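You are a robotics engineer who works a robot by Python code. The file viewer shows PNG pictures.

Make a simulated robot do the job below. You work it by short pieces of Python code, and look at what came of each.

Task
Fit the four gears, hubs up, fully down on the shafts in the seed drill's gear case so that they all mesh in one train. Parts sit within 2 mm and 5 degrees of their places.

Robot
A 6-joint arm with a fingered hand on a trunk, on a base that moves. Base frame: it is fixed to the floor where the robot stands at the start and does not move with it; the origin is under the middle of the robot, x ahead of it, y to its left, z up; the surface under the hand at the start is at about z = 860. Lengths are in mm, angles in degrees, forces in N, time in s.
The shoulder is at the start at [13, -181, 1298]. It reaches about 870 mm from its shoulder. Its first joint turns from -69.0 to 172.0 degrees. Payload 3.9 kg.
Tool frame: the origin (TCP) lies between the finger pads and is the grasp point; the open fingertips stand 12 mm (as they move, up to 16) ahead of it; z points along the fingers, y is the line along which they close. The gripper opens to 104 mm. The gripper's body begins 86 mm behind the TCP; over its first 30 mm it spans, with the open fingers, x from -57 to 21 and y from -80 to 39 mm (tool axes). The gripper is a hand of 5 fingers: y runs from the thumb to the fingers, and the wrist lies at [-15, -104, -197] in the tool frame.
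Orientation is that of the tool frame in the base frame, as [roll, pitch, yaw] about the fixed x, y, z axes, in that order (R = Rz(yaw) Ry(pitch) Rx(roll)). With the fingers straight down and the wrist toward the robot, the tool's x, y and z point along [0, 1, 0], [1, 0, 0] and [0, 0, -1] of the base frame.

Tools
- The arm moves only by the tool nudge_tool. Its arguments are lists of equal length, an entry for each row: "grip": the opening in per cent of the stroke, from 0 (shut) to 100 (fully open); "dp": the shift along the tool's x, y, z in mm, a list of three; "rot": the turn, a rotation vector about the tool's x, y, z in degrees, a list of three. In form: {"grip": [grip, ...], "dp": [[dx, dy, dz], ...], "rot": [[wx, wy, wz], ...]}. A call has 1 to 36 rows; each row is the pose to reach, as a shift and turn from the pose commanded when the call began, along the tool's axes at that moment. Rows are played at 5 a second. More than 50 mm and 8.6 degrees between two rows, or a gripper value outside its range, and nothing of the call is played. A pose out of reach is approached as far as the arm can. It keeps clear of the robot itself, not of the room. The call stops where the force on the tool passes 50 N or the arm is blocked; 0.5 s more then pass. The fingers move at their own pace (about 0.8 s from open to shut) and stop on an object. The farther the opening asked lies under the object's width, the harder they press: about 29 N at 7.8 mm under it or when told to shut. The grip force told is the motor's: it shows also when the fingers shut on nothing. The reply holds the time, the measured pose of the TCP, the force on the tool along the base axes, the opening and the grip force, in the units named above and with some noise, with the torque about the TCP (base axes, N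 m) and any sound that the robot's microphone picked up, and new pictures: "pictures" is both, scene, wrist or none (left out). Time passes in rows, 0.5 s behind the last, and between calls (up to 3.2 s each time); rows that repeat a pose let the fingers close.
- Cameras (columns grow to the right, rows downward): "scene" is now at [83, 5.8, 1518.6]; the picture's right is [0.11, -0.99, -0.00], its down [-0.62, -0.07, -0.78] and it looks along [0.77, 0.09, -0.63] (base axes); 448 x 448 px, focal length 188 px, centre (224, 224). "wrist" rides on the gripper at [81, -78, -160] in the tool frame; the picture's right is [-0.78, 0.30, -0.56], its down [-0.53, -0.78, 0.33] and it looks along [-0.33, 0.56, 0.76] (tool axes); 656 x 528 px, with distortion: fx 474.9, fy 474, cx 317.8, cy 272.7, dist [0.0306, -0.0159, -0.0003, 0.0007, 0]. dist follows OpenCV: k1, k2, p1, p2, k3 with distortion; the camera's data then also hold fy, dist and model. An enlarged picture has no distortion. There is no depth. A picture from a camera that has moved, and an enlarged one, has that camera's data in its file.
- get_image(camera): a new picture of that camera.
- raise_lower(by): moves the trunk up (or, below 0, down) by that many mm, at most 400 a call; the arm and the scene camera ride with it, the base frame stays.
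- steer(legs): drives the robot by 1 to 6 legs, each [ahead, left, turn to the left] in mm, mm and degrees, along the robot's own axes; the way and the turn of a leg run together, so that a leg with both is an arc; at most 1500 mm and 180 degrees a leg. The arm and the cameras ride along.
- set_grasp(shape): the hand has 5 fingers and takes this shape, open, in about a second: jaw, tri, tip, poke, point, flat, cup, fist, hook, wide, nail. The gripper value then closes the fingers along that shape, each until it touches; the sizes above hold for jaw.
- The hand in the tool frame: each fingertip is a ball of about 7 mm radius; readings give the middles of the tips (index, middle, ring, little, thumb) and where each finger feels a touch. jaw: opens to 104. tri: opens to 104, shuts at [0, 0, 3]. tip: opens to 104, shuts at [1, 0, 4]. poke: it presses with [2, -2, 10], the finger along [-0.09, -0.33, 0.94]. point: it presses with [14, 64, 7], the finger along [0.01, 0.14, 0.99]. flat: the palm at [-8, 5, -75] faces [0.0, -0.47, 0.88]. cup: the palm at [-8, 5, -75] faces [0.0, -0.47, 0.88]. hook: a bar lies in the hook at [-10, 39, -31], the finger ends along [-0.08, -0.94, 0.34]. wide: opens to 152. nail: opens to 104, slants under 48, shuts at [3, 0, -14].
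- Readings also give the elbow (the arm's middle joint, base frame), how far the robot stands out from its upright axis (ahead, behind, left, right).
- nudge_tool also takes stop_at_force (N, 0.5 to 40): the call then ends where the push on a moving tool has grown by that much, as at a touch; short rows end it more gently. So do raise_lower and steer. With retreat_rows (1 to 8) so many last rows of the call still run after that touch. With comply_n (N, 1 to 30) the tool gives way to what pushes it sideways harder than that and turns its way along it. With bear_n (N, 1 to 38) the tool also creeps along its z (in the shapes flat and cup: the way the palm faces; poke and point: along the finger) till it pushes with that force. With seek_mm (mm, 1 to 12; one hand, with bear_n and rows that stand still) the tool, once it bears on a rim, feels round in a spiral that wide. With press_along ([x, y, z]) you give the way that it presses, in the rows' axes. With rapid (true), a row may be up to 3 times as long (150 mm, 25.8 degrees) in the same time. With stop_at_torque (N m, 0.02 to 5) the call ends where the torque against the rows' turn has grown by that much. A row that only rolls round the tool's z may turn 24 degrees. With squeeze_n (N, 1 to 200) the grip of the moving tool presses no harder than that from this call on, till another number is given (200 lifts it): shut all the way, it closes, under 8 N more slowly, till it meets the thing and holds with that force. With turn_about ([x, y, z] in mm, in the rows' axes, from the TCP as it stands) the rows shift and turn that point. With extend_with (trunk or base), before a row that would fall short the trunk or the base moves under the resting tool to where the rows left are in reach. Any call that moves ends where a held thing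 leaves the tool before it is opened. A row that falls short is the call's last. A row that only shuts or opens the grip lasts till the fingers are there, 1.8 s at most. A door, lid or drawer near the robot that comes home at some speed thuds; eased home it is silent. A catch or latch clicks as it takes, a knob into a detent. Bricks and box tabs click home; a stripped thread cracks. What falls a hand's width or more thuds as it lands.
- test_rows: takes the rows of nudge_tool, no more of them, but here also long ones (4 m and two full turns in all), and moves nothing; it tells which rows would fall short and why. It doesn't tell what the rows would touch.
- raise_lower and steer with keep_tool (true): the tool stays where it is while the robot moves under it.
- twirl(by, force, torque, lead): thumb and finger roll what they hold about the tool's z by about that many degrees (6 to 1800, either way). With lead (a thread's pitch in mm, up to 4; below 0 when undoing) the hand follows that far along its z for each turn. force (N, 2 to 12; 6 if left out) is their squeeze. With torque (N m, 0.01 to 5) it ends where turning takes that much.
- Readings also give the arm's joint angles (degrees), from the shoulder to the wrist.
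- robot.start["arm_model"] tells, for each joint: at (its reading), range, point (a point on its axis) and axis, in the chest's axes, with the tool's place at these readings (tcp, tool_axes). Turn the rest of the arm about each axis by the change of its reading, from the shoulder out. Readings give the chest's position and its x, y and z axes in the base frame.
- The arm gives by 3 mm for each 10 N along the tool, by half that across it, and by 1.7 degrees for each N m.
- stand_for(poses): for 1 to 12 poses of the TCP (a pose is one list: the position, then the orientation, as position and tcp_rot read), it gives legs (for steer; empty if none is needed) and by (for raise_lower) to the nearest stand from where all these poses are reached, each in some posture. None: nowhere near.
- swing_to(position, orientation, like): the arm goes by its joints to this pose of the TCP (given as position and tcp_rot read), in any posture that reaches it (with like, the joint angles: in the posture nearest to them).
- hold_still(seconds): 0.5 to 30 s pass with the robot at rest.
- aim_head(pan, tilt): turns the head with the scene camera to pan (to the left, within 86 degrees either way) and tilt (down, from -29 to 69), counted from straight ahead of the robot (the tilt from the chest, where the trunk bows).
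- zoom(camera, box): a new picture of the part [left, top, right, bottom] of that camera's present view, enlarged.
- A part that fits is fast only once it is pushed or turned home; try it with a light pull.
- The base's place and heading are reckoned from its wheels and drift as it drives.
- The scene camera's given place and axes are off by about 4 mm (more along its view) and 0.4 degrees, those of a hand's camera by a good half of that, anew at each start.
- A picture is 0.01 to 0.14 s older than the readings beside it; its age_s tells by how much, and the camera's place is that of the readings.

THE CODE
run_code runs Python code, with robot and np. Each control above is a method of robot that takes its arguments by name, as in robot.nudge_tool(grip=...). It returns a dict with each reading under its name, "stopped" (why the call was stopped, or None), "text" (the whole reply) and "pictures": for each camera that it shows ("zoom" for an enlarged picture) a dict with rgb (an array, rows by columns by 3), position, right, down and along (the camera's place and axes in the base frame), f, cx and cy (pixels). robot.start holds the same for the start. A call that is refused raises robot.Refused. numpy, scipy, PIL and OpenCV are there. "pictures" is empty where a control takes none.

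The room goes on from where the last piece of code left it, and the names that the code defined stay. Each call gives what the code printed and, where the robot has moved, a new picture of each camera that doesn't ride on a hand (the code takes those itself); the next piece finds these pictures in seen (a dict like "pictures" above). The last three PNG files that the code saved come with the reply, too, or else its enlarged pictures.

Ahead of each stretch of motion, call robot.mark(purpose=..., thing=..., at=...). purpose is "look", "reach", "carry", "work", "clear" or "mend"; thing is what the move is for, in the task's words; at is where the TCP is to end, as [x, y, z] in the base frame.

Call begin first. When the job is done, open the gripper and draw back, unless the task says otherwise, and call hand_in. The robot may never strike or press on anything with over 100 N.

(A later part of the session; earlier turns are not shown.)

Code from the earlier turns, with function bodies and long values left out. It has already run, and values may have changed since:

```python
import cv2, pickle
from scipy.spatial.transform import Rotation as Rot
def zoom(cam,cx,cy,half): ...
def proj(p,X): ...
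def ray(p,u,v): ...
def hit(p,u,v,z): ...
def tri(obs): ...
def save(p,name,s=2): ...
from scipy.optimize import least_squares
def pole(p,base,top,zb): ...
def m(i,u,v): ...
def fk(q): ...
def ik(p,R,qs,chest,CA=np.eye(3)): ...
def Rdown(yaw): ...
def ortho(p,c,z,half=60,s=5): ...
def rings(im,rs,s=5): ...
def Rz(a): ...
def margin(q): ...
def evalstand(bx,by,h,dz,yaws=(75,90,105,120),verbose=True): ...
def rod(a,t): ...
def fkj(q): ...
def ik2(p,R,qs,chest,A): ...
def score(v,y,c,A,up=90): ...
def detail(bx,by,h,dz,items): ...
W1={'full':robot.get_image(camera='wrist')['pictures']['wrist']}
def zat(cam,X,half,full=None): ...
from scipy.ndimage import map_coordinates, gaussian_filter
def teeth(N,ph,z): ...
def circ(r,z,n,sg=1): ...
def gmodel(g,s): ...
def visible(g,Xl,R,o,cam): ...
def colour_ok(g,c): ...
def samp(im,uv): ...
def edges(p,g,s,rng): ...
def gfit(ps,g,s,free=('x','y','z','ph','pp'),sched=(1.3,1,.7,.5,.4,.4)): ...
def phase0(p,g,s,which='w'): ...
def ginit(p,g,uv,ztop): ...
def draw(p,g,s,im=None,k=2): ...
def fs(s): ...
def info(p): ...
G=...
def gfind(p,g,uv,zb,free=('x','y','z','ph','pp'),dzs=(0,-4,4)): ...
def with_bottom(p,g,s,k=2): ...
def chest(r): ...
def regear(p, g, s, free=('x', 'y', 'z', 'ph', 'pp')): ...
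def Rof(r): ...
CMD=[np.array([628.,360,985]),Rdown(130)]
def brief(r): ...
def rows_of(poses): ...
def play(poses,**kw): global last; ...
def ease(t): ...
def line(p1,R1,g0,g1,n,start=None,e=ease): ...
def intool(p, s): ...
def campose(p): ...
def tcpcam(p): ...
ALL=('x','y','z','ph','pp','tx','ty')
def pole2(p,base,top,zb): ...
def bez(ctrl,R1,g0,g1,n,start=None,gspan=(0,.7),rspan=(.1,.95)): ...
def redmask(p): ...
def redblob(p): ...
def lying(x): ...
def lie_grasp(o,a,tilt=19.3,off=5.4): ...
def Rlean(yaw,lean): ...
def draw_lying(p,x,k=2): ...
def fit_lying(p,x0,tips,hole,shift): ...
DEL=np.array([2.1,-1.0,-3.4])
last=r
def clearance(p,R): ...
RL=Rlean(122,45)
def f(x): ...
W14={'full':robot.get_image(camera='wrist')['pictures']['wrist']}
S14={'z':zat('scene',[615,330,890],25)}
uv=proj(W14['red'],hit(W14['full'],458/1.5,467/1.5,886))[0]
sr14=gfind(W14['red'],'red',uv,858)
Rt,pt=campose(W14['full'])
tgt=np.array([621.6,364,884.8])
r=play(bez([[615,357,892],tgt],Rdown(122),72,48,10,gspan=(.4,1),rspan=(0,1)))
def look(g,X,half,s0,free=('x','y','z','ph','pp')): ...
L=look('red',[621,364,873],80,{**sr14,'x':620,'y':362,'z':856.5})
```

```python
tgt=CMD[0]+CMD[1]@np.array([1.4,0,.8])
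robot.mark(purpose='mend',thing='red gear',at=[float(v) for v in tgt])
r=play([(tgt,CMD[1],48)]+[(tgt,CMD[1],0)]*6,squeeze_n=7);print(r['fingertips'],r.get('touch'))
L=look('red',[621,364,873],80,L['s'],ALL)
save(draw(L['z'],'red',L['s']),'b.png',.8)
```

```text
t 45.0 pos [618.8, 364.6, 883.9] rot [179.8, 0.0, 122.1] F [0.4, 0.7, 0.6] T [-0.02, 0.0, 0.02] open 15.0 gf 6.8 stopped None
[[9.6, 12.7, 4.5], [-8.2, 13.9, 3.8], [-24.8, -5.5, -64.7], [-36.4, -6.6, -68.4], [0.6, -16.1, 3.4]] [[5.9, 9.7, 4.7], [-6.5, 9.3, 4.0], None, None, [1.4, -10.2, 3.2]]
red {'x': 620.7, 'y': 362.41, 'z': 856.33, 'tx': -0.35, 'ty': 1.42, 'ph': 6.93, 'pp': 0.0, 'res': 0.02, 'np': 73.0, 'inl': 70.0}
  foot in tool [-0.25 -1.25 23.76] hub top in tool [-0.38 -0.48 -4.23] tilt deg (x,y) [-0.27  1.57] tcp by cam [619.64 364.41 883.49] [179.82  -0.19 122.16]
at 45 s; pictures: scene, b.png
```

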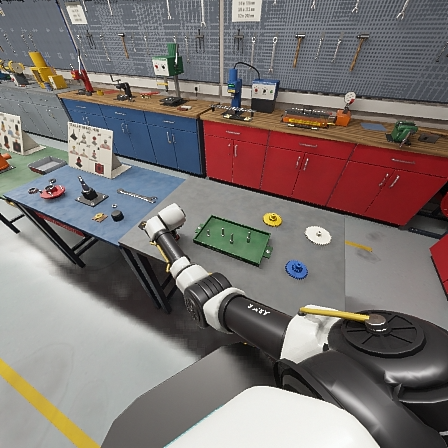

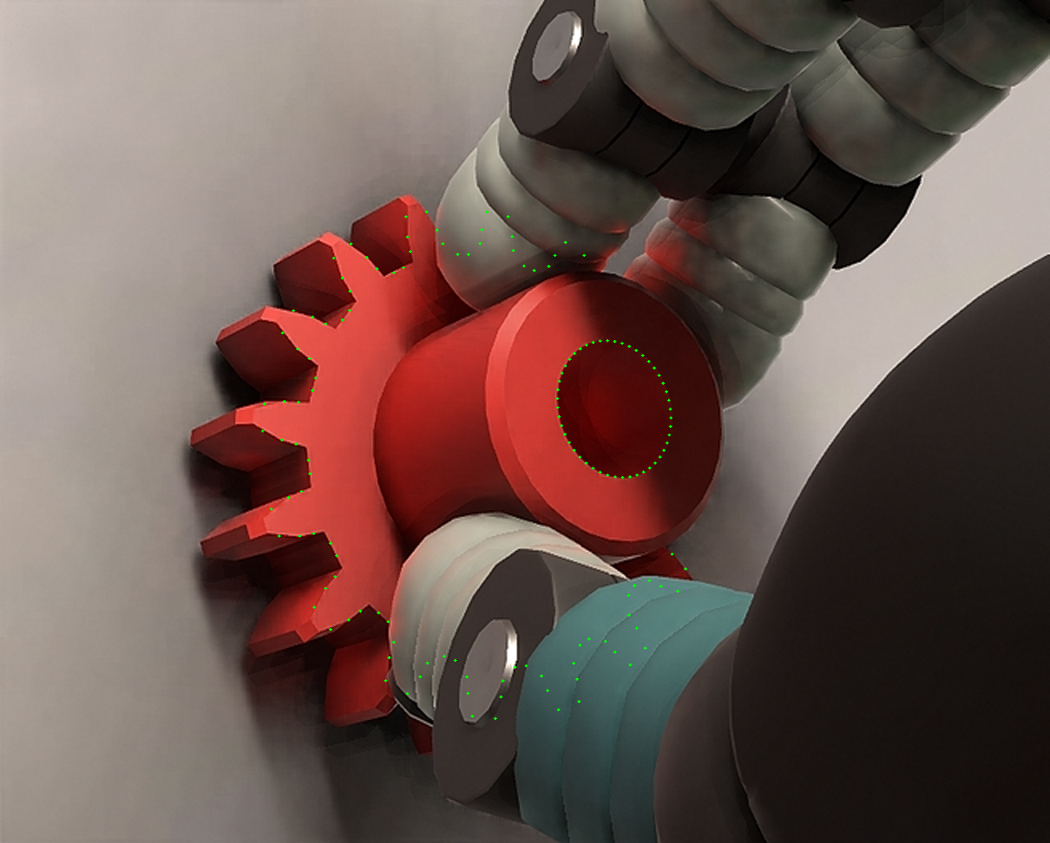

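```python
tgt=CMD[0]+np.array([0,0,22.])
robot.mark(purpose='carry',thing='red gear',at=[float(v) for v in tgt])
r=play(line(tgt,CMD[1],0,0,4));print(r['fingertips'],r.get('touch'))
def held(g,Lp,half=80):
    f=robot.get_image(camera='wrist')['pictures']['wrist'];Rt,pt=campose(f)
    o=pt+Rt@(Lp['o']-DEL);ax=Rt@Lp['ax'];dy=np.degrees(np.arctan2(Rt[1,0],Rt[0,0])-np.arctan2(Lp['Rt'][1,0],Lp['Rt'][0,0]))
    s0=dict(x=o[0],y=o[1],z=o[2],tx=-np.degrees(ax[1]),ty=np.degrees(ax[0]),ph=Lp['s']['ph']+dy,pp=Lp['s']['pp']+dy)
    return look(g,o+ax*G[g]['H']*.45,half,s0,ALL)
L=held('red',L)
save(draw(L['z'],'red',L['s']),'b.png',.8)
```

```text
t 46.2 pos [618.6, 364.8, 907.9] rot [179.8, -0.1, 122.1] F [-1.0, -0.2, 0.5] T [0.01, 0.0, 0.01] open 15.0 gf 7.1 stopped None
[[9.6, 12.7, 4.5], [-8.2, 13.9, 3.8], [-25.1, -4.1, -66.2], [-36.8, -5.2, -69.7], [0.6, -16.1, 3.4]] [[6.2, 8.9, 3.7], [-5.5, 9.6, 4.3], None, None, [0.5, -10.0, 3.3]]
red {'x': 620.48, 'y': 362.82, 'z': 879.65, 'tx': -0.47, 'ty': 1.54, 'ph': 6.74, 'pp': -0.0, 'res': 0.02, 'np': 71.0, 'inl': 68.0}
  foot in tool [-0.18 -1.5  23.49] hub top in tool [-0.24 -0.61 -4.5 ] tilt deg (x,y) [-0.13  1.81] tcp by cam [619.66 364.84 906.55] [179.75  -0.28 122.15]
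at 46 s; pictures: scene, b.png
```

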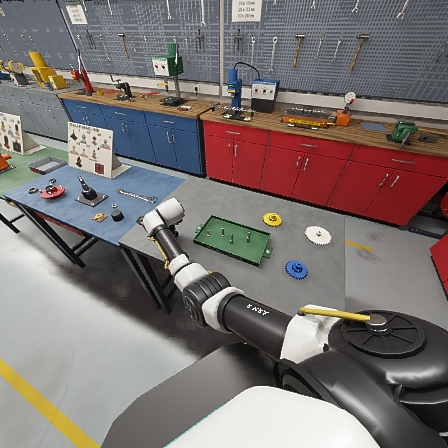

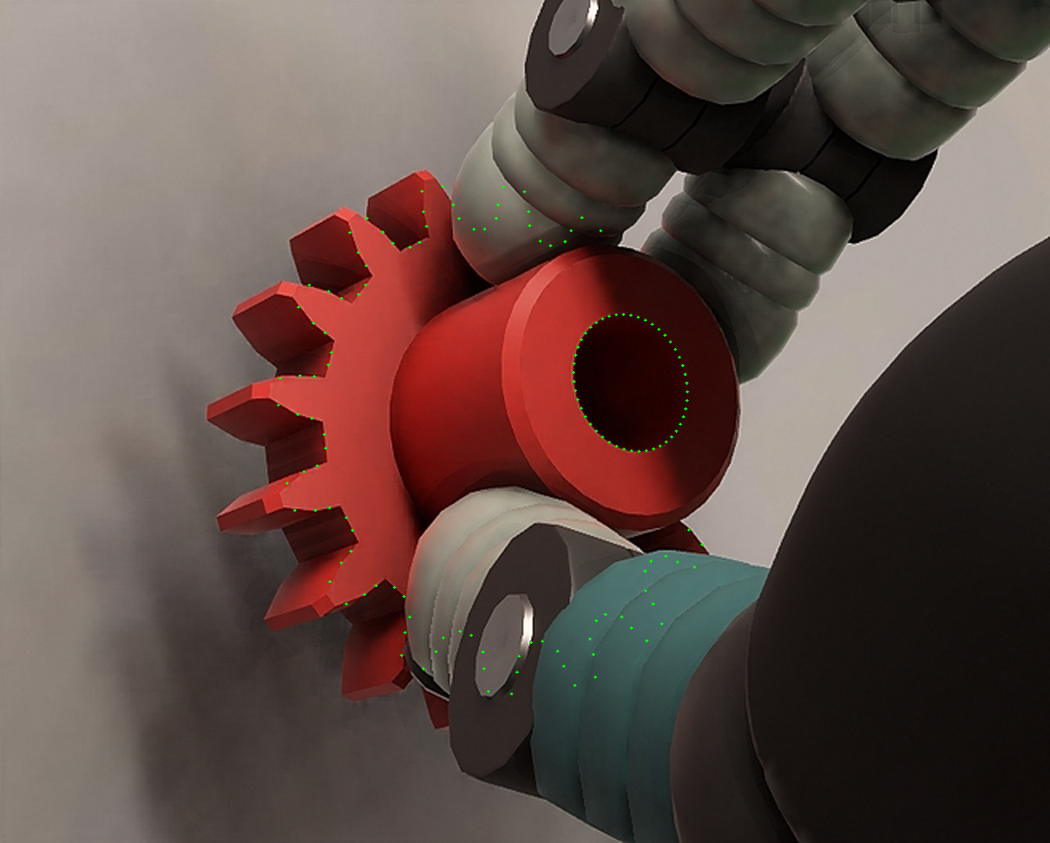

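```python
def level(yaw,ax):
    # tool orientation that puts the held gear's axis straight up
    R=Rdown(yaw);a=R@ax;w=np.cross(a,[0,0,1]);return Rot.from_rotvec(w/np.linalg.norm(w)*np.arcsin(np.linalg.norm(w))).as_matrix()@R
R1=level(120,L['ax']);tgt=np.array([658.5,215,907+52])-R1@L['o']
robot.mark(purpose='carry',thing='red gear',at=[float(v) for v in tgt])
r=play(bez([[622,360,965],[640,290,990],tgt],R1,0,0,12));print(r['fingertips'],r.get('touch'))
L=held('red',L);LA=L
LA['s1']=zat('wrist',[660.5,214.2,888],48,LA['full'])
save(LA['full'],'a.png',2);save(LA['s1'],'b.png',2)
```

```text
t 48.9 pos [658.3, 215.2, 983.3] rot [178.2, 0.0, 120.4] F [0.2, 0.2, 0.7] T [0.02, 0.01, 0.0] open 15.0 gf 7.2 stopped None
[[9.6, 12.7, 4.5], [-8.2, 13.9, 3.8], [-25.1, -4.1, -66.2], [-36.8, -5.2, -69.7], [0.6, -16.1, 3.4]] [[5.5, 10.0, 3.9], [-6.1, 9.3, 4.6], None, None, [1.3, -10.1, 2.5]]
red {'x': 659.42, 'y': 212.83, 'z': 953.95, 'tx': -0.01, 'ty': 0.15, 'ph': 4.84, 'pp': -1.68, 'res': 0.02, 'np': 71.0, 'inl': 67.0}
  foot in tool [-0.33 -1.49 23.5 ] hub top in tool [-0.29 -0.57 -4.48] tilt deg (x,y) [0.08 1.89] tcp by cam [657.94 214.7  980.86] [178.25  -0.14 120.48]
at 49 s; pictures: scene, a.png, b.png
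```

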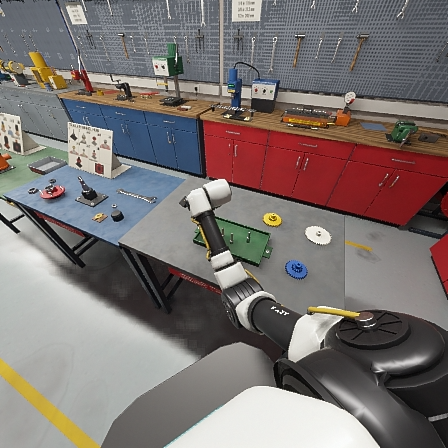

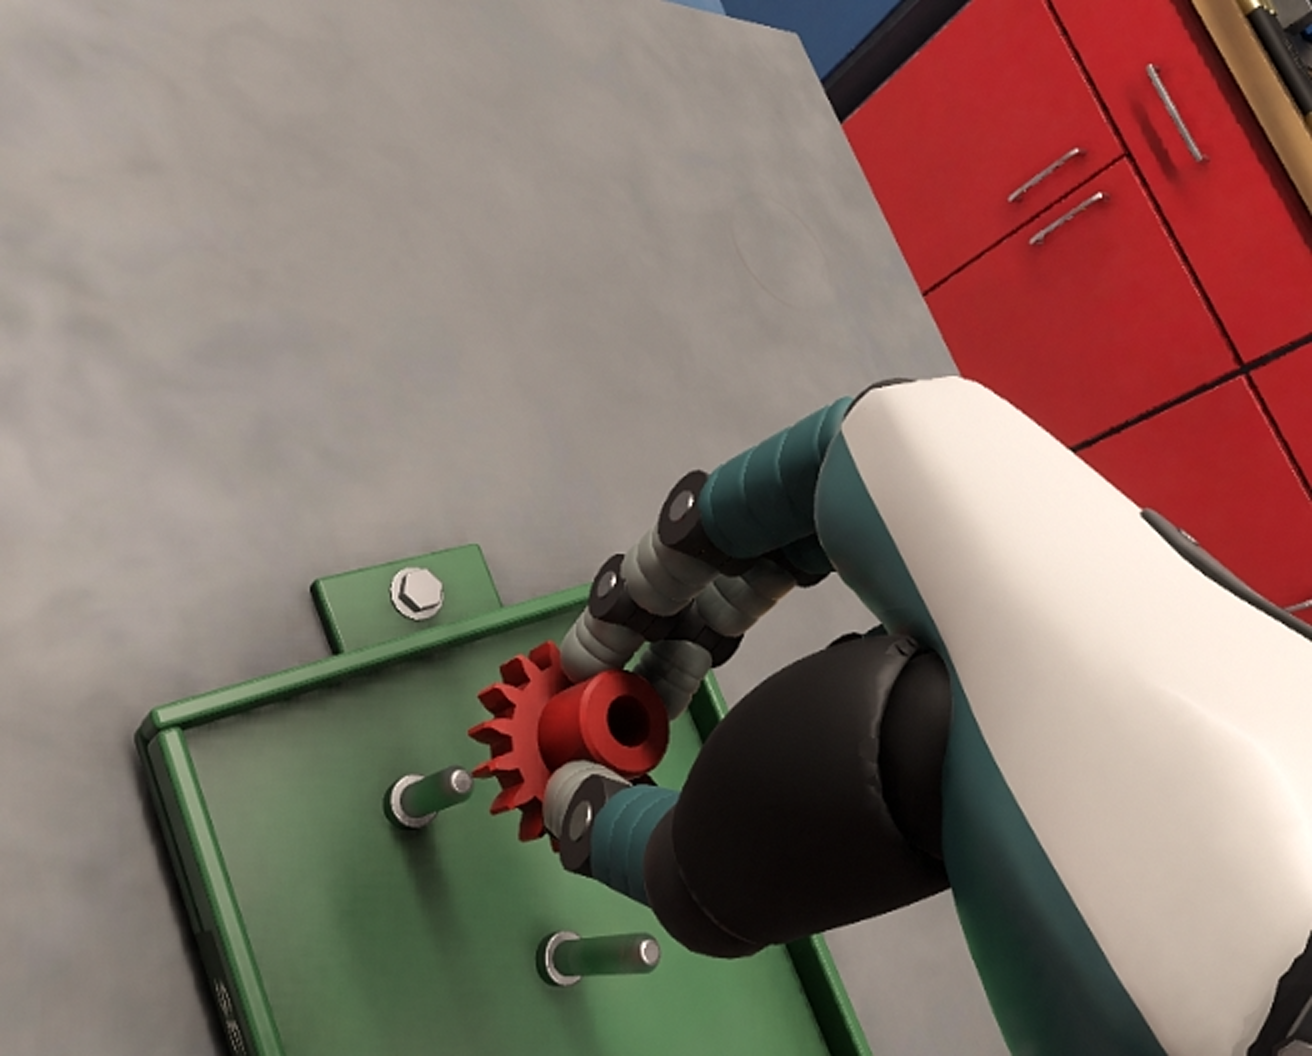

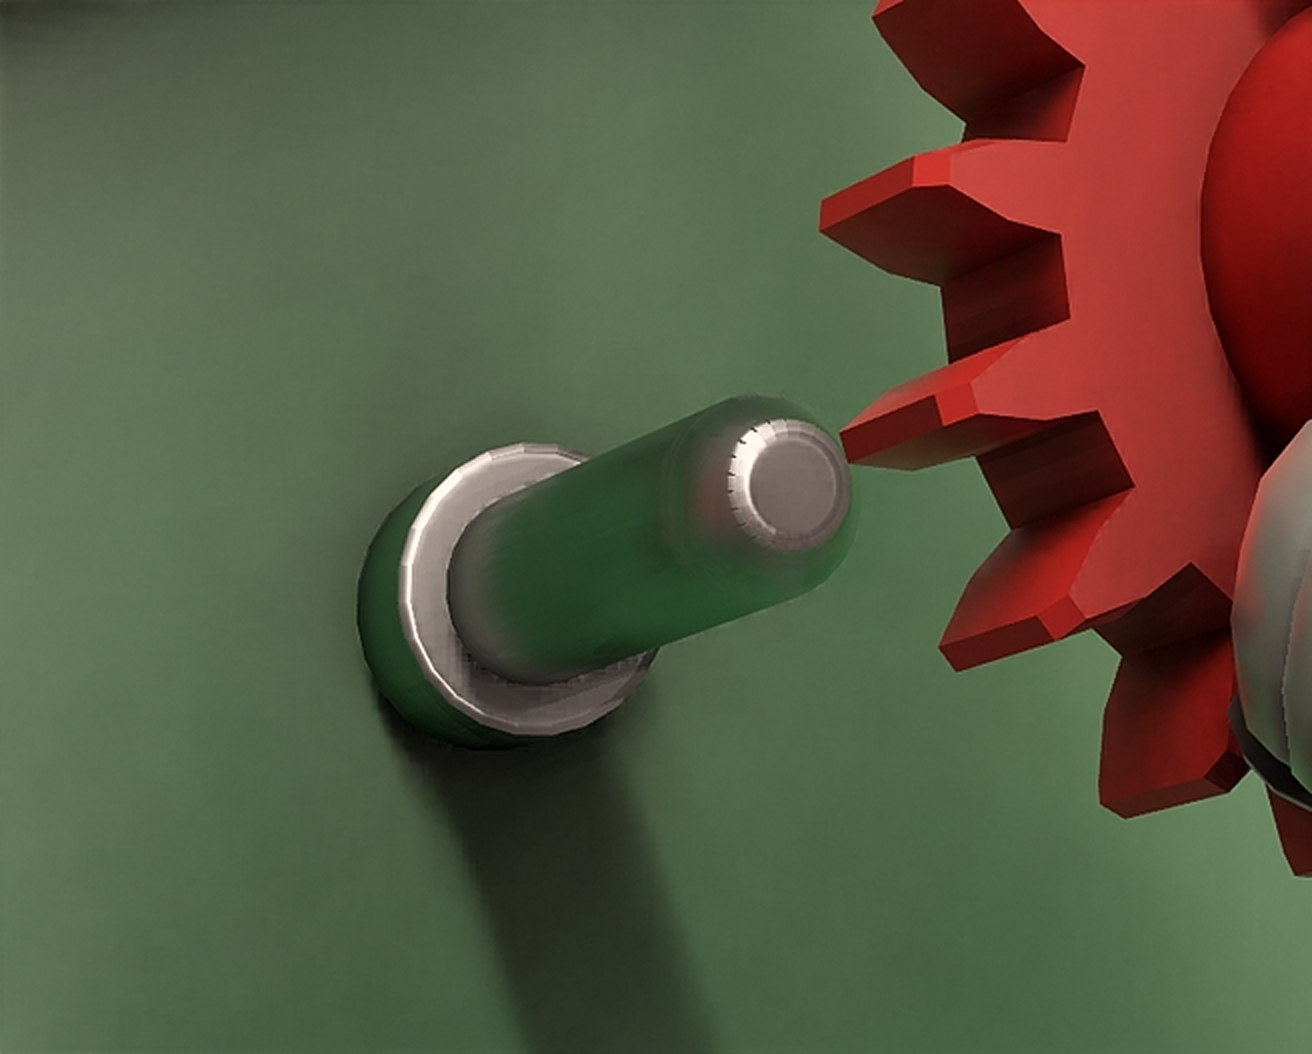

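```python
LA['s2']=zat('wrist',[674,149,893],48,LA['full'])
def ring_fit(p,c,rad,free='xyz',arc=None,sched=(.9,.6,.4,.3),sign=None):
    if '_f' not in p: p['_f']=gaussian_filter(p['rgb'].astype(float),(.8,.8,0))
    c=np.array(c,float);cam=p['position'];b=np.arctan2(*(cam-c)[1::-1])
    a=b+np.radians(np.linspace(-arc,arc,60) if arc else np.linspace(0,354,60));U=np.stack([np.cos(a),np.sin(a),0*a],-1)
    x=np.r_[c,rad];ii=['xyzr'.index(k) for k in free]
    for rng in sched:
        X=x[:3]+x[3]*U;uv=proj(p,X);t=proj(p,X+.1*np.cross([0,0,1],U))-uv;n=np.stack([t[:,1],-t[:,0]],-1);n/=np.linalg.norm(n,axis=1,keepdims=True)
        sc=((proj(p,X+.1*U)-uv)*n).sum(1)*10;n*=np.sign(sc)[:,None];ppm=np.median(np.abs(sc));k=max(rng*ppm,2);ts=np.linspace(-k,k,int(8*k)+1)
        prof=samp(p['_f'],uv[:,None]+ts[None,:,None]*n[:,None]);ch=prof[...,0] if sign else None
        gr=sign*np.gradient(ch,ts,axis=1) if sign else np.linalg.norm(np.gradient(prof,ts,axis=1),axis=2)
        j=np.argmax(gr*np.exp(-(ts/k)**2*.7),1);e=uv+ts[j][:,None]*n;ok=gr[np.arange(len(j)),j]>2.5
        def f(y):
            z=x.copy();z[ii]=y;return (((proj(p,z[:3]+z[3]*U)-e)*n).sum(1)/ppm)[ok]
        s=least_squares(f,x[ii],loss='cauchy',f_scale=.08);x[ii]=s.x
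    return x,float(np.median(np.abs(s.fun))),int(ok.sum())
def draw_shaft(p,c,ztop,im=None,k=2,zb=None):
    if im is None: im=cv2.resize(p['rgb'],None,fx=k,fy=k,interpolation=cv2.INTER_CUBIC)
    t=np.linspace(0,2*np.pi,40)[:,None];U=np.hstack([np.cos(t),np.sin(t),0*t])
    for rad,z in ((7.5,c[2]-.3),(5,c[2]),(2.5,ztop))+(((7.5,zb),) if zb else ()):
        for u in proj(p,np.array([c[0],c[1],z])+rad*U): cv2.circle(im,(int((u[0]*k-.5)*8),int((u[1]*k-.5)*8)),9,(255,0,255),-1,cv2.LINE_AA,3)
    return im
p=LA['s1'];c0=hit(p,536/2,588/2,872.5)
for rad in (7.5,): print('collar',ring_fit(p,c0,rad,'xyz',125,sign=-1))
print('collar r at z=872.5',ring_fit(p,c0,7.5,'xyr',125,sign=-1))
print('shaft foot',ring_fit(p,c0,5,'xyr',85,sign=1))
print('pole',pole(p,(536/2,588/2),(793/2,485/2),872.5))
print('tri top',tri([(p,793/2,485/2),(W1['s1'],752/2,587.5/2)]))
print('W1 collar',ring_fit(W1['s1'],hit(W1['s1'],261.5,346.5,872.5),7.5,'xyz',125,sign=-1))
p2=LA['s2'];c2=hit(LA['full'],569/2,957/2,872.5)
x2=ring_fit(p2,c2,7.5,'xyz',125,sign=-1);print('collar2',x2,ring_fit(p2,c2,7.5,'xyr',125,sign=-1))
save(draw_shaft(p,c0,904.5,zb=866.5),'a.png',.8);save(draw_shaft(p2,x2[0][:3],x2[0][2]+44,zb=x2[0][2]-6),'b.png',.8)
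```

```text
collar (array([660.62, 213.55, 871.86,   7.5 ]), 0.027500533940342613, 59)
collar r at z=872.5 (array([660.35, 213.62, 872.5 ,   7.48]), 0.026704625017621324, 59)
shaft foot (array([660.3 , 213.6 , 872.5 ,   4.99]), 0.023434383228894524, 60)
pole (array([660.27, 213.67, 872.5 ]), array([660.28, 213.7 , 903.85]))
tri top (array([659.38, 213.99, 905.57]), [[-1.0, -0.7], [0.5, 0.5]])
W1 collar (array([669.21, 214.44, 859.6 ,   7.5 ]), 0.03469668705580113, 60)
collar2 (array([679.65, 145.87, 861.69,   7.5 ]), 0.03628738268544702, 60) (array([674.43, 149.6 , 872.5 ,   7.21]), 0.034723983182072496, 60)
at 49 s; pictures: a.png, b.png
```

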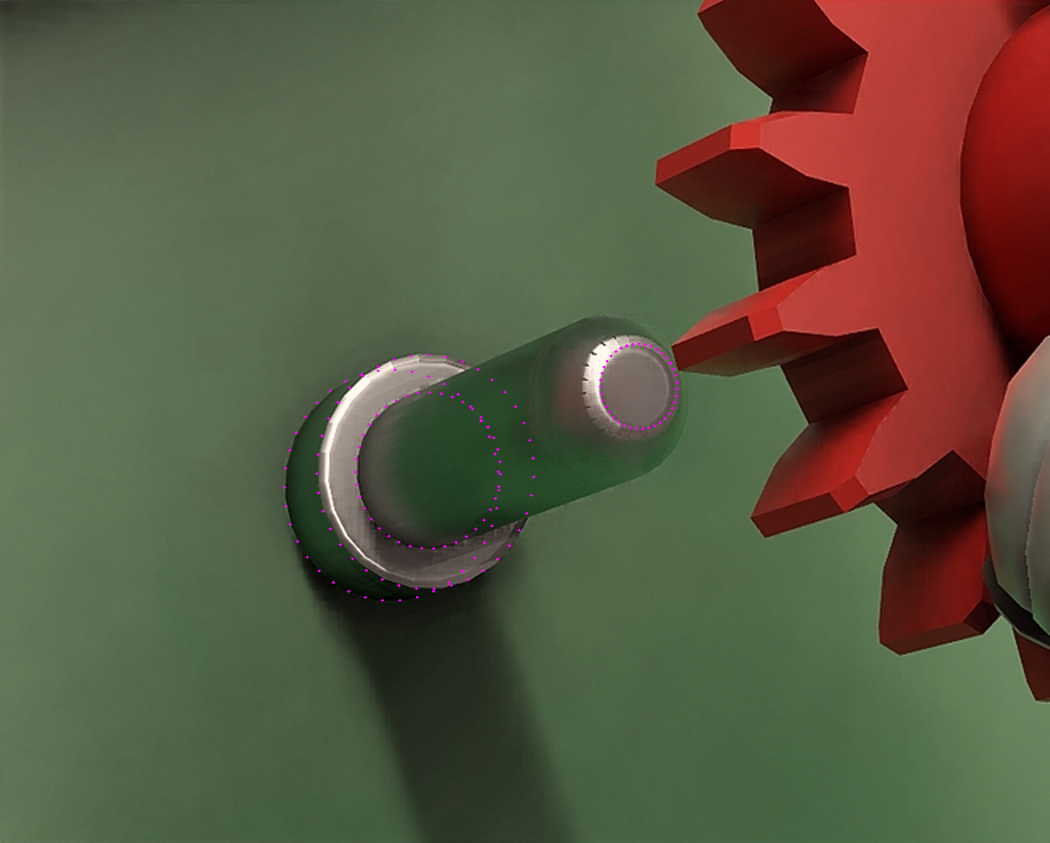

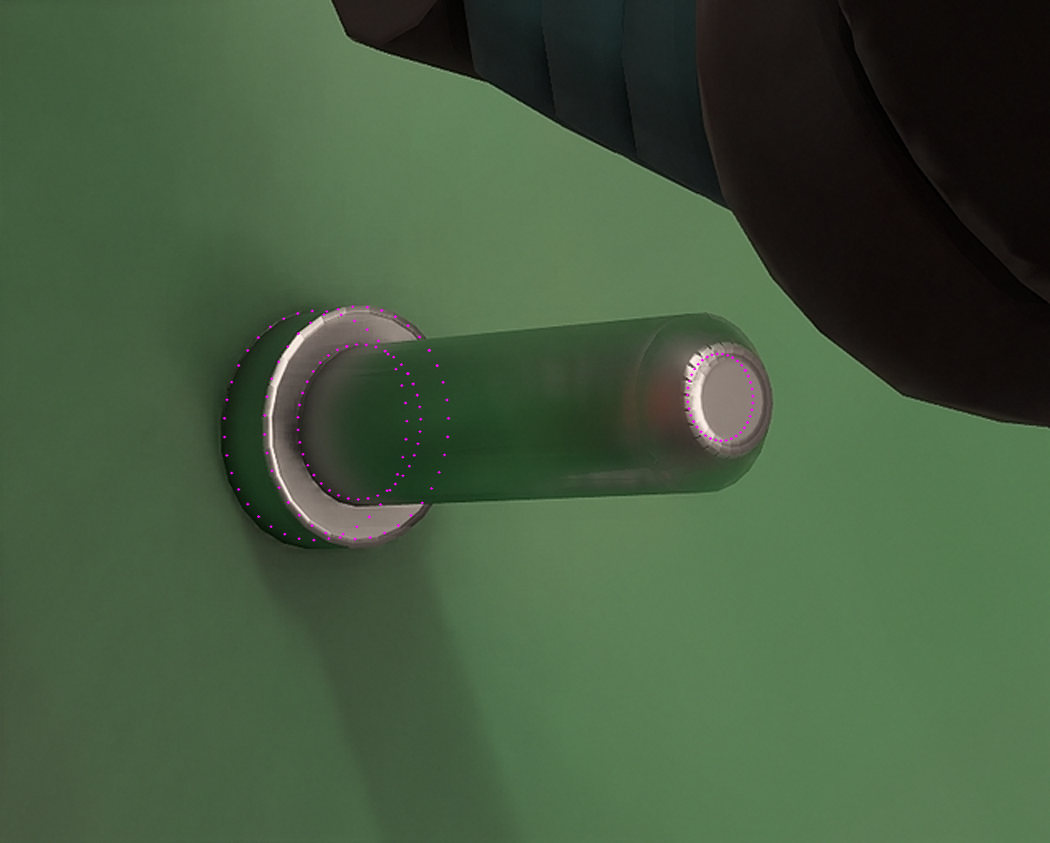

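```python
print('shaft2 foot',ring_fit(p2,[674.5,149.4,872.5],5,'xyr',85,sign=1),pole(p2,(360/1.6,425/1.6),(728/1.6,400/1.6),872.5))
d=np.array([660.3-659.42,213.62-212.83,0]);drop=953.95-872.4
P0=CMD[0].copy();R1=CMD[1].copy()
robot.mark(purpose='carry',thing='red gear',at=[float(v) for v in P0+d-[0,0,drop]])
r=play(line(P0+d-[0,0,drop-35.5],R1,0,0,5))
L=held('red',L)
L['s2']=zat('wrist',[674.5,149.4,893],55,L['full'])
save(L['full'],'a.png',2);save(draw_shaft(L['s2'],[674.5,149.4,872.5],916,zb=866.5),'b.png',.8)
```

```text
shaft2 foot (array([674.34, 149.34, 872.5 ,   4.94]), 0.015541166171757131, 60) (array([674.31, 149.44, 872.5 ]), array([674.33, 149.47, 915.54]))
t 50.2 pos [658.6, 215.7, 937.3] rot [178.4, 0.1, 120.3] F [-0.8, 0.8, -0.4] T [0.0, 0.03, 0.0] open 15.0 gf 6.8 stopped None
red {'x': 660.89, 'y': 213.49, 'z': 911.98, 'tx': 0.06, 'ty': -0.04, 'ph': 5.02, 'pp': 0.0, 'res': 0.02, 'np': 70.0, 'inl': 69.0}
  foot in tool [-0.2  -1.46 23.31] hub top in tool [-0.2  -0.64 -4.67] tilt deg (x,y) [-0.01  1.67] tcp by cam [659.43 215.28 938.7 ] [178.27  -0.02 120.42]
at 50 s; pictures: scene, a.png, b.png
```

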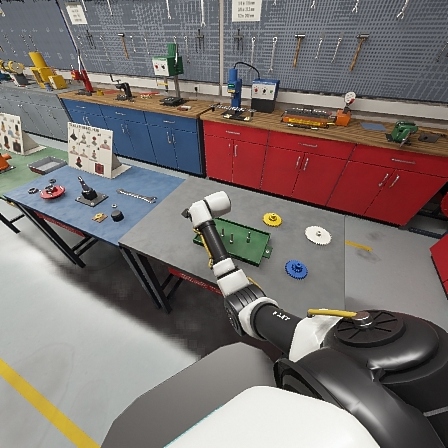

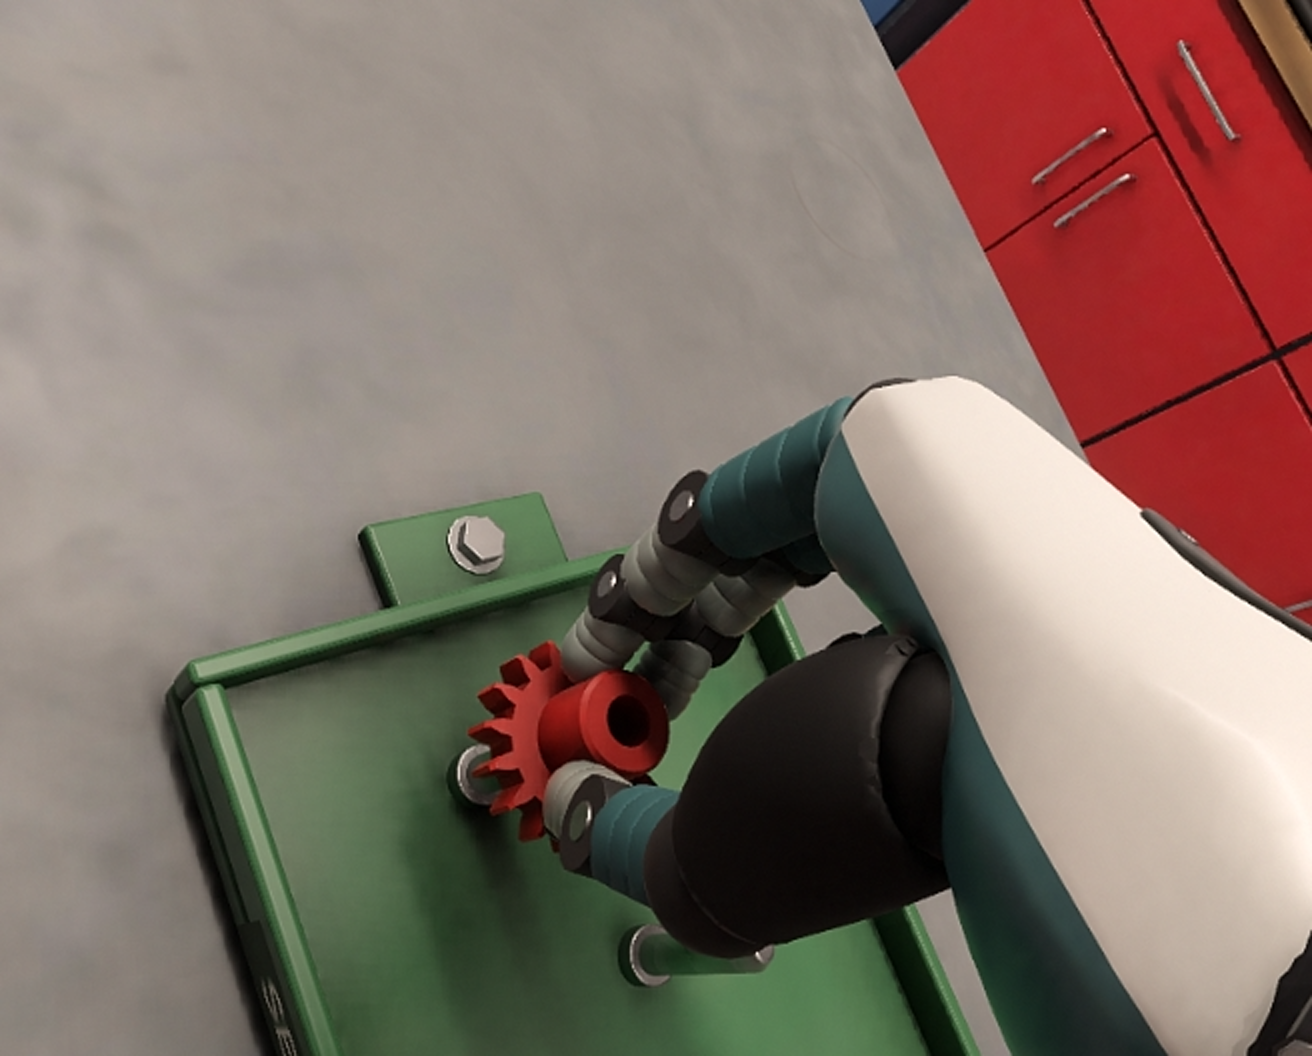

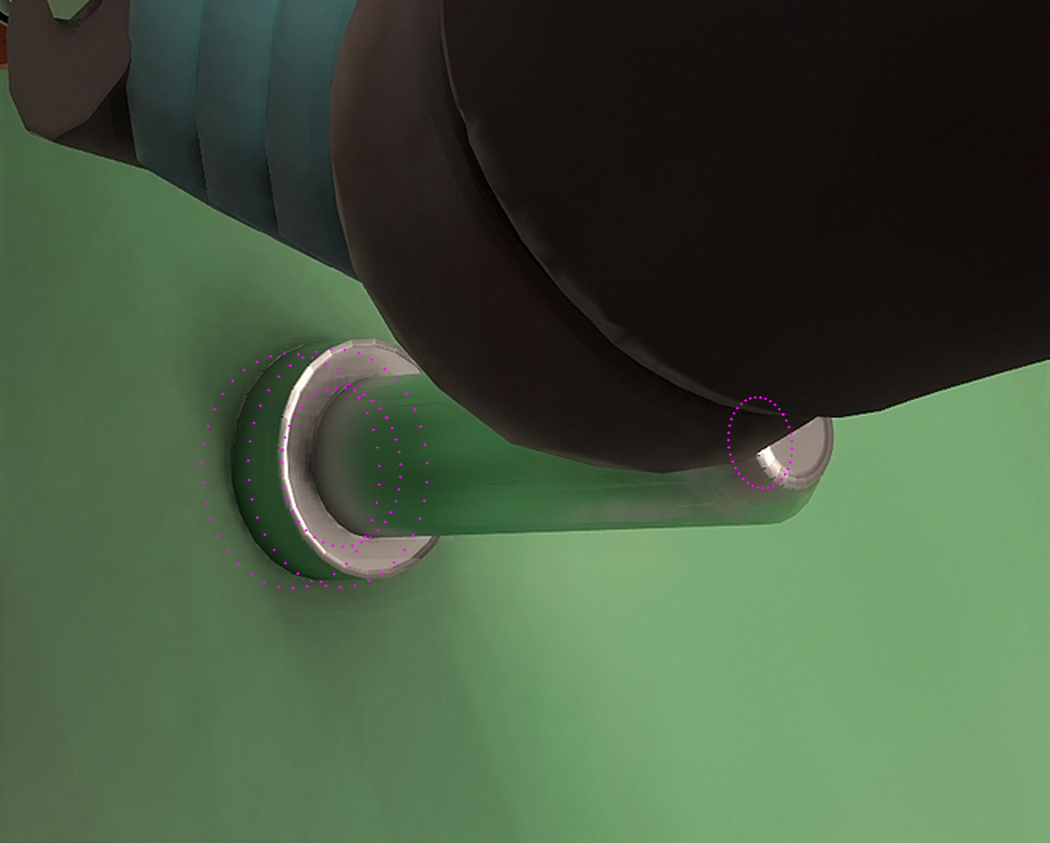

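```python
LB=L
LB['s1']=zat('wrist',hit(LB['full'],241,388,874),44,LB['full'])
for z in (872.5,875,877.5):
    a=ring_fit(LB['s1'],hit(LB['full'],486/2,774/2,z),7.5,'xyr',70,sign=-1,sched=(1.5,1,.6,.4))
    b=ring_fit(LB['s2'],hit(LB['s2'],368/1.6,458/1.6,z),5,'xyr',85,sign=1)
    print(z,a,b,np.linalg.norm(a[0][:2]-b[0][:2]))
a=ring_fit(LB['s1'],hit(LB['full'],486/2,774/2,875),7.45,'xy',70,sign=-1,sched=(1.5,1,.6,.4));print(a)
print('LA d12',np.hypot(660.3-674.34,213.6-149.34))
save(draw_shaft(LB['s1'],a[0][:3],906,zb=869),'a.png',.8)
```

```text
872.5 (array([663.3 , 213.53, 872.5 ,   7.98]), 0.0651200998459445, 60) (array([676.74, 148.34, 872.5 ,   5.  ]), 0.03207127125283958, 60) 66.5542780681963
875 (array([661.98, 213.84, 875.  ,   7.87]), 0.06089170985847969, 60) (array([675.3 , 149.39, 875.  ,   4.95]), 0.03165787477959171, 60) 65.80646006114121
877.5 (array([660.7 , 214.17, 877.5 ,   7.79]), 0.06374688109019475, 60) (array([673.85, 150.44, 877.5 ,   4.89]), 0.03294573068077279, 60) 65.0666298396772
(array([661.57, 214.09, 875.  ,   7.45]), 0.07075384055040379, 60)
LA d12 65.77590136212503
at 50 s; pictures: a.png
```

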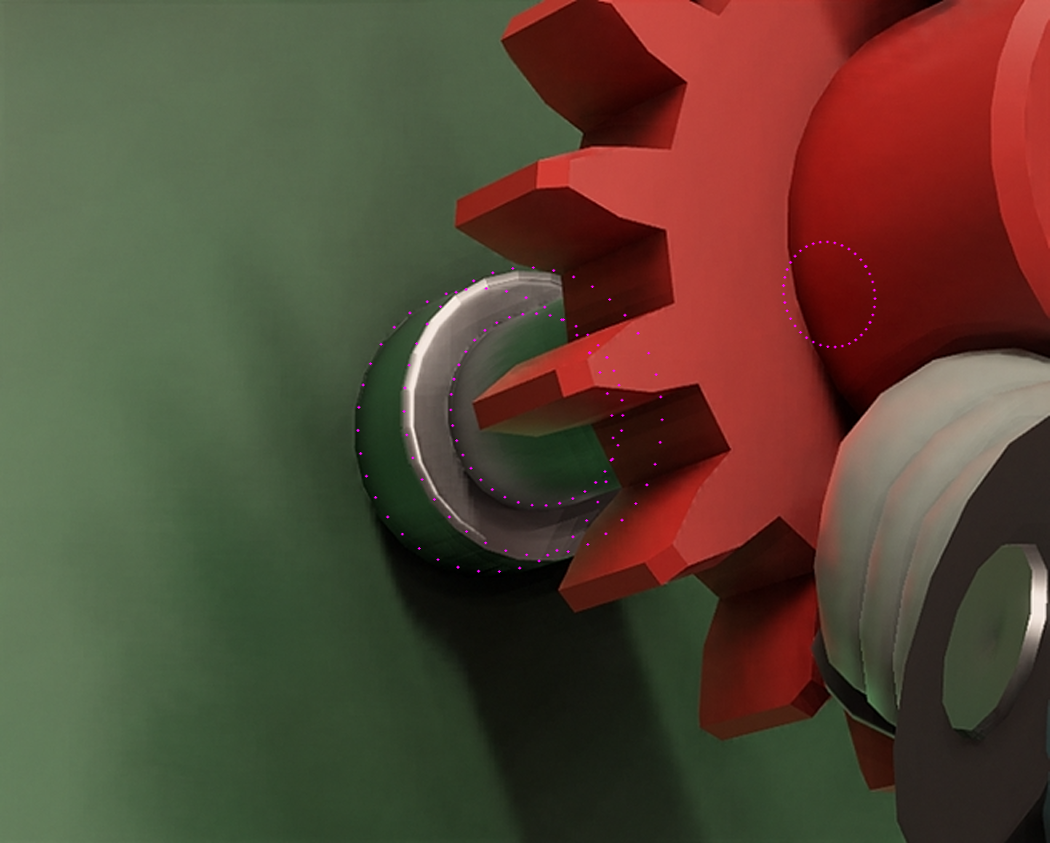

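```python
P0=CMD[0].copy()+[.3,.5,0];R1=CMD[1].copy()
robot.mark(purpose='carry',thing='red gear',at=[float(v) for v in P0-[0,0,36.5]])
r=play([(P0-[0,0,z],R1,0) for z in (4,8,13,18,23,28,32,35,37,38.5)],stop_at_force=4);print(r['fingertips'],r.get('touch'))
L=held('red',L)
L['s2']=zat('wrist',[674.5,149.4,893],55,L['full'])
save(L['full'],'a.png',2);save(draw(L['z'],'red',L['s']),'b.png',.8)
```

```text
t 52.5 pos [660.0, 216.3, 901.7] rot [178.2, 0.1, 120.3] F [-0.8, 0.2, 3.2] T [-0.04, 0.04, 0.0] open 14.5 gf 7.2 stopped None
[[8.9, 12.0, 3.8], [-9.6, 12.2, 2.9], [-25.1, -4.1, -66.2], [-36.8, -5.2, -69.7], [0.0, -17.0, 2.5]] [[6.0, 8.7, 4.2], [-7.7, 8.2, 3.3], None, None, [0.9, -11.3, 2.6]]
red {'x': 660.57, 'y': 214.54, 'z': 873.38, 'tx': -0.21, 'ty': -0.48, 'ph': 2.79, 'pp': 0.0, 'res': 0.02, 'np': 71.0, 'inl': 70.0}
  foot in tool [-0.53 -2.27 22.33] hub top in tool [-0.3  -1.51 -5.66] tilt deg (x,y) [0.48 1.55] tcp by cam [659.63 217.01 899.14] [178.15  -0.06 120.3 ]
at 52 s; pictures: scene, a.png, b.png
```

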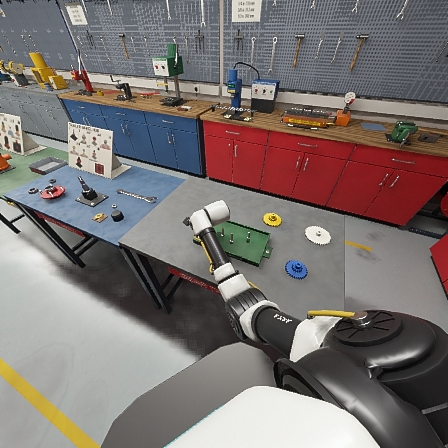

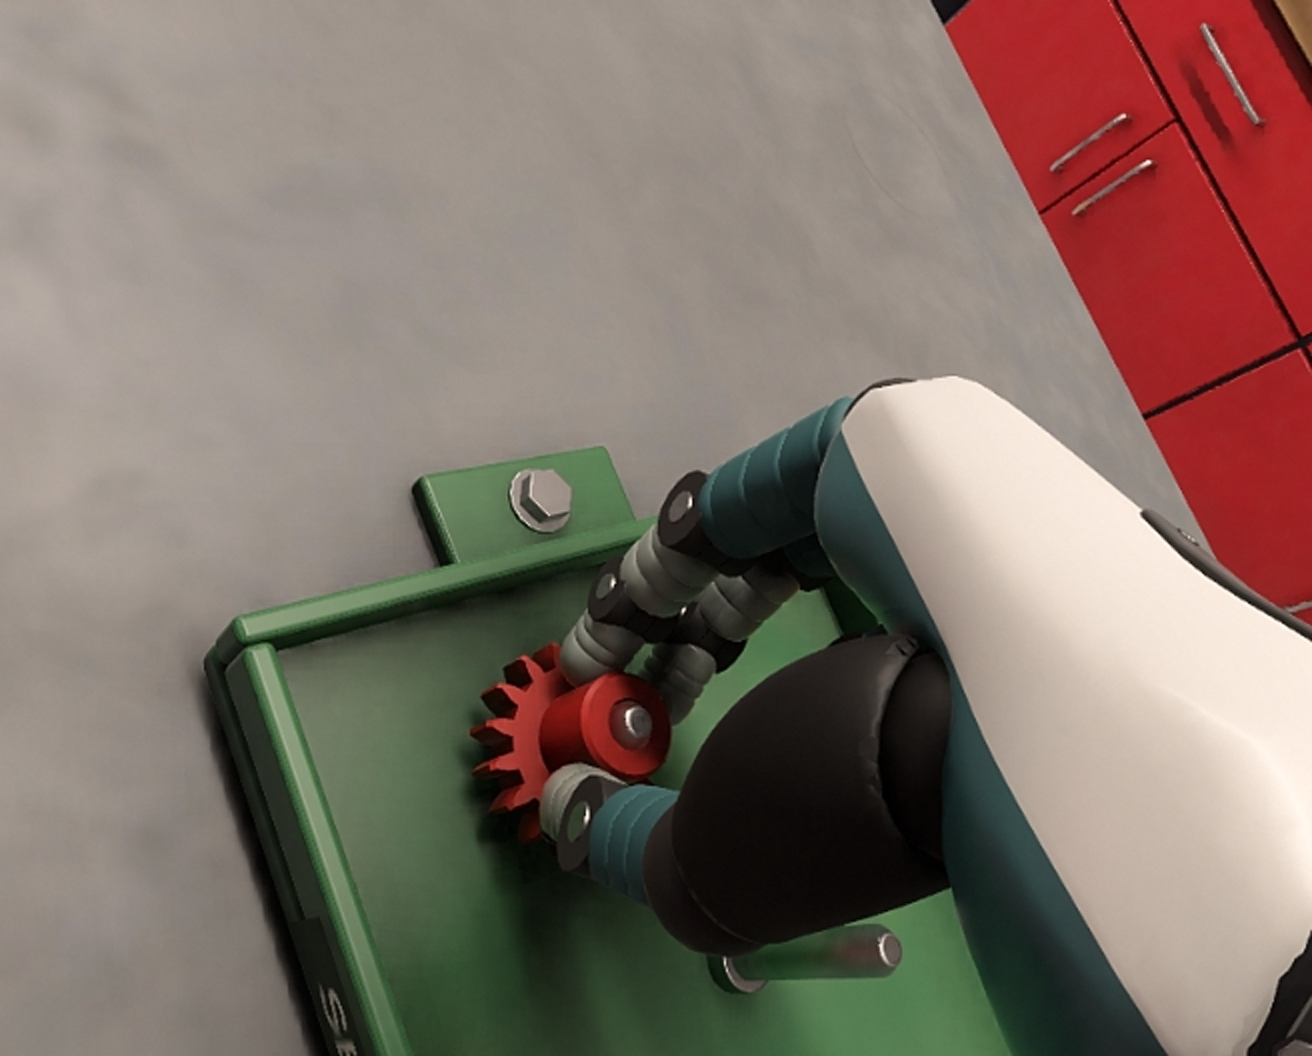

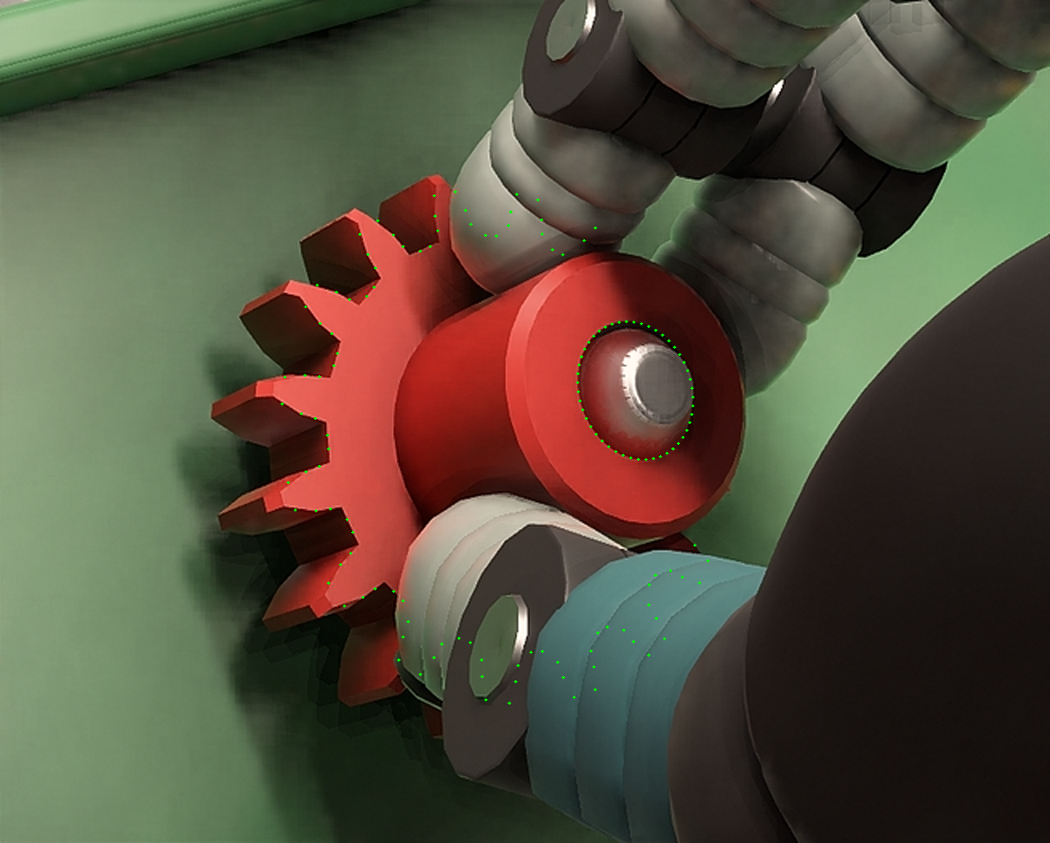

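```python
def tipheight(p,s,g,uv):
    d=ray(p,*uv);B=np.array([s['x'],s['y'],0]);t=((B-p['position'])[:2]@d[:2])/(d[:2]@d[:2]);return (p['position']+t*d)[2]-s['z']-G[g]['H']
print('tip above hub',tipheight(L['z'],L['s'],'red',(663/1.6,383/1.6)))
S1TRUE=np.array(last['position'])+Rof(last)@L['o'];print('shaft1 by readings',S1TRUE,'by command',CMD[0]+CMD[1]@L['o'])
Lred=L
P0=CMD[0].copy();R1=CMD[1].copy()
robot.mark(purpose='clear',thing='red gear',at=[float(v) for v in P0+[0,0,25]])
r=play([(P0+[0,0,.5],R1,45),(P0+[0,0,8],R1,48),(P0+[0,0,25],R1,50)]);print(r['fingertips'])
L=look('red',[660.5,214,886],80,{**Lred['s'],'tx':0,'ty':0},ALL);Lred2=L
save(draw(L['z'],'red',L['s']),'b.png',.7)
tgt=np.array([829,-68,950.])
robot.mark(purpose='reach',thing='yellow gear',at=[float(v) for v in tgt])
path=bez([[662,212,985],[790,0,985],tgt],Rdown(102),50,55,13)
print(robot.test_rows(**rows_of(path))['text'])
r=play(path);print(r['fingertips'],r['joint angles'])
f=robot.get_image(camera='wrist')['pictures']['wrist'];save(f,'a.png',2)
```

```text
tip above hub 3.0784400920256303
shaft1 by readings [658.93 215.02 879.31] by command [659.16 215.58 875.59]
t 54.3 pos [659.8, 216.0, 925.3] rot [178.2, 0.1, 120.4] F [0.3, -0.8, 0.1] T [-0.03, 0.0, 0.0] open 51.7 gf 0.1 stopped None
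[[9.5, 33.2, 4.6], [-9.4, 32.0, 3.3], [-25.0, -6.4, -55.8], [-35.8, -7.8, -62.3], [0.0, -33.8, 2.2]]
red {'x': 661.33, 'y': 214.83, 'z': 874.44, 'tx': -0.03, 'ty': 0.1, 'ph': 2.94, 'pp': 0.0, 'res': 0.02, 'np': 109.0, 'inl': 105.0}
  foot in tool [-1.12 -2.38 46.32] hub top in tool [-1.12 -1.49 18.33] tilt deg (x,y) [0.01 1.84] tcp by cam [659.62 217.52 924.18] [178.27  -0.04 120.41]
every row is in reach
fingertips at the last pose, as now bent (base frame): [[859.0, -53.0, 947.0], [862.0, -71.0, 948.0], [827.0, -94.0, 1007.0], [829.0, -105.0, 1013.0], [796.0, -76.0, 949.0]]
t 57.4 pos [829.1, -68.3, 952.6] rot [-179.9, 0.2, 102.4] F [-0.2, 0.1, 0.3] T [-0.04, 0.01, 0.02] open 55.4 gf 0.1 stopped None
[[9.0, 35.8, 3.6], [-9.5, 35.5, 2.8], [-25.0, -6.4, -55.8], [-35.8, -7.8, -62.3], [-0.1, -34.9, 1.7]] [34.6, 37.6, 0.0, 65.6, 23.2, -67.5, 12.8]
at 57 s; pictures: scene, b.png, a.png
```

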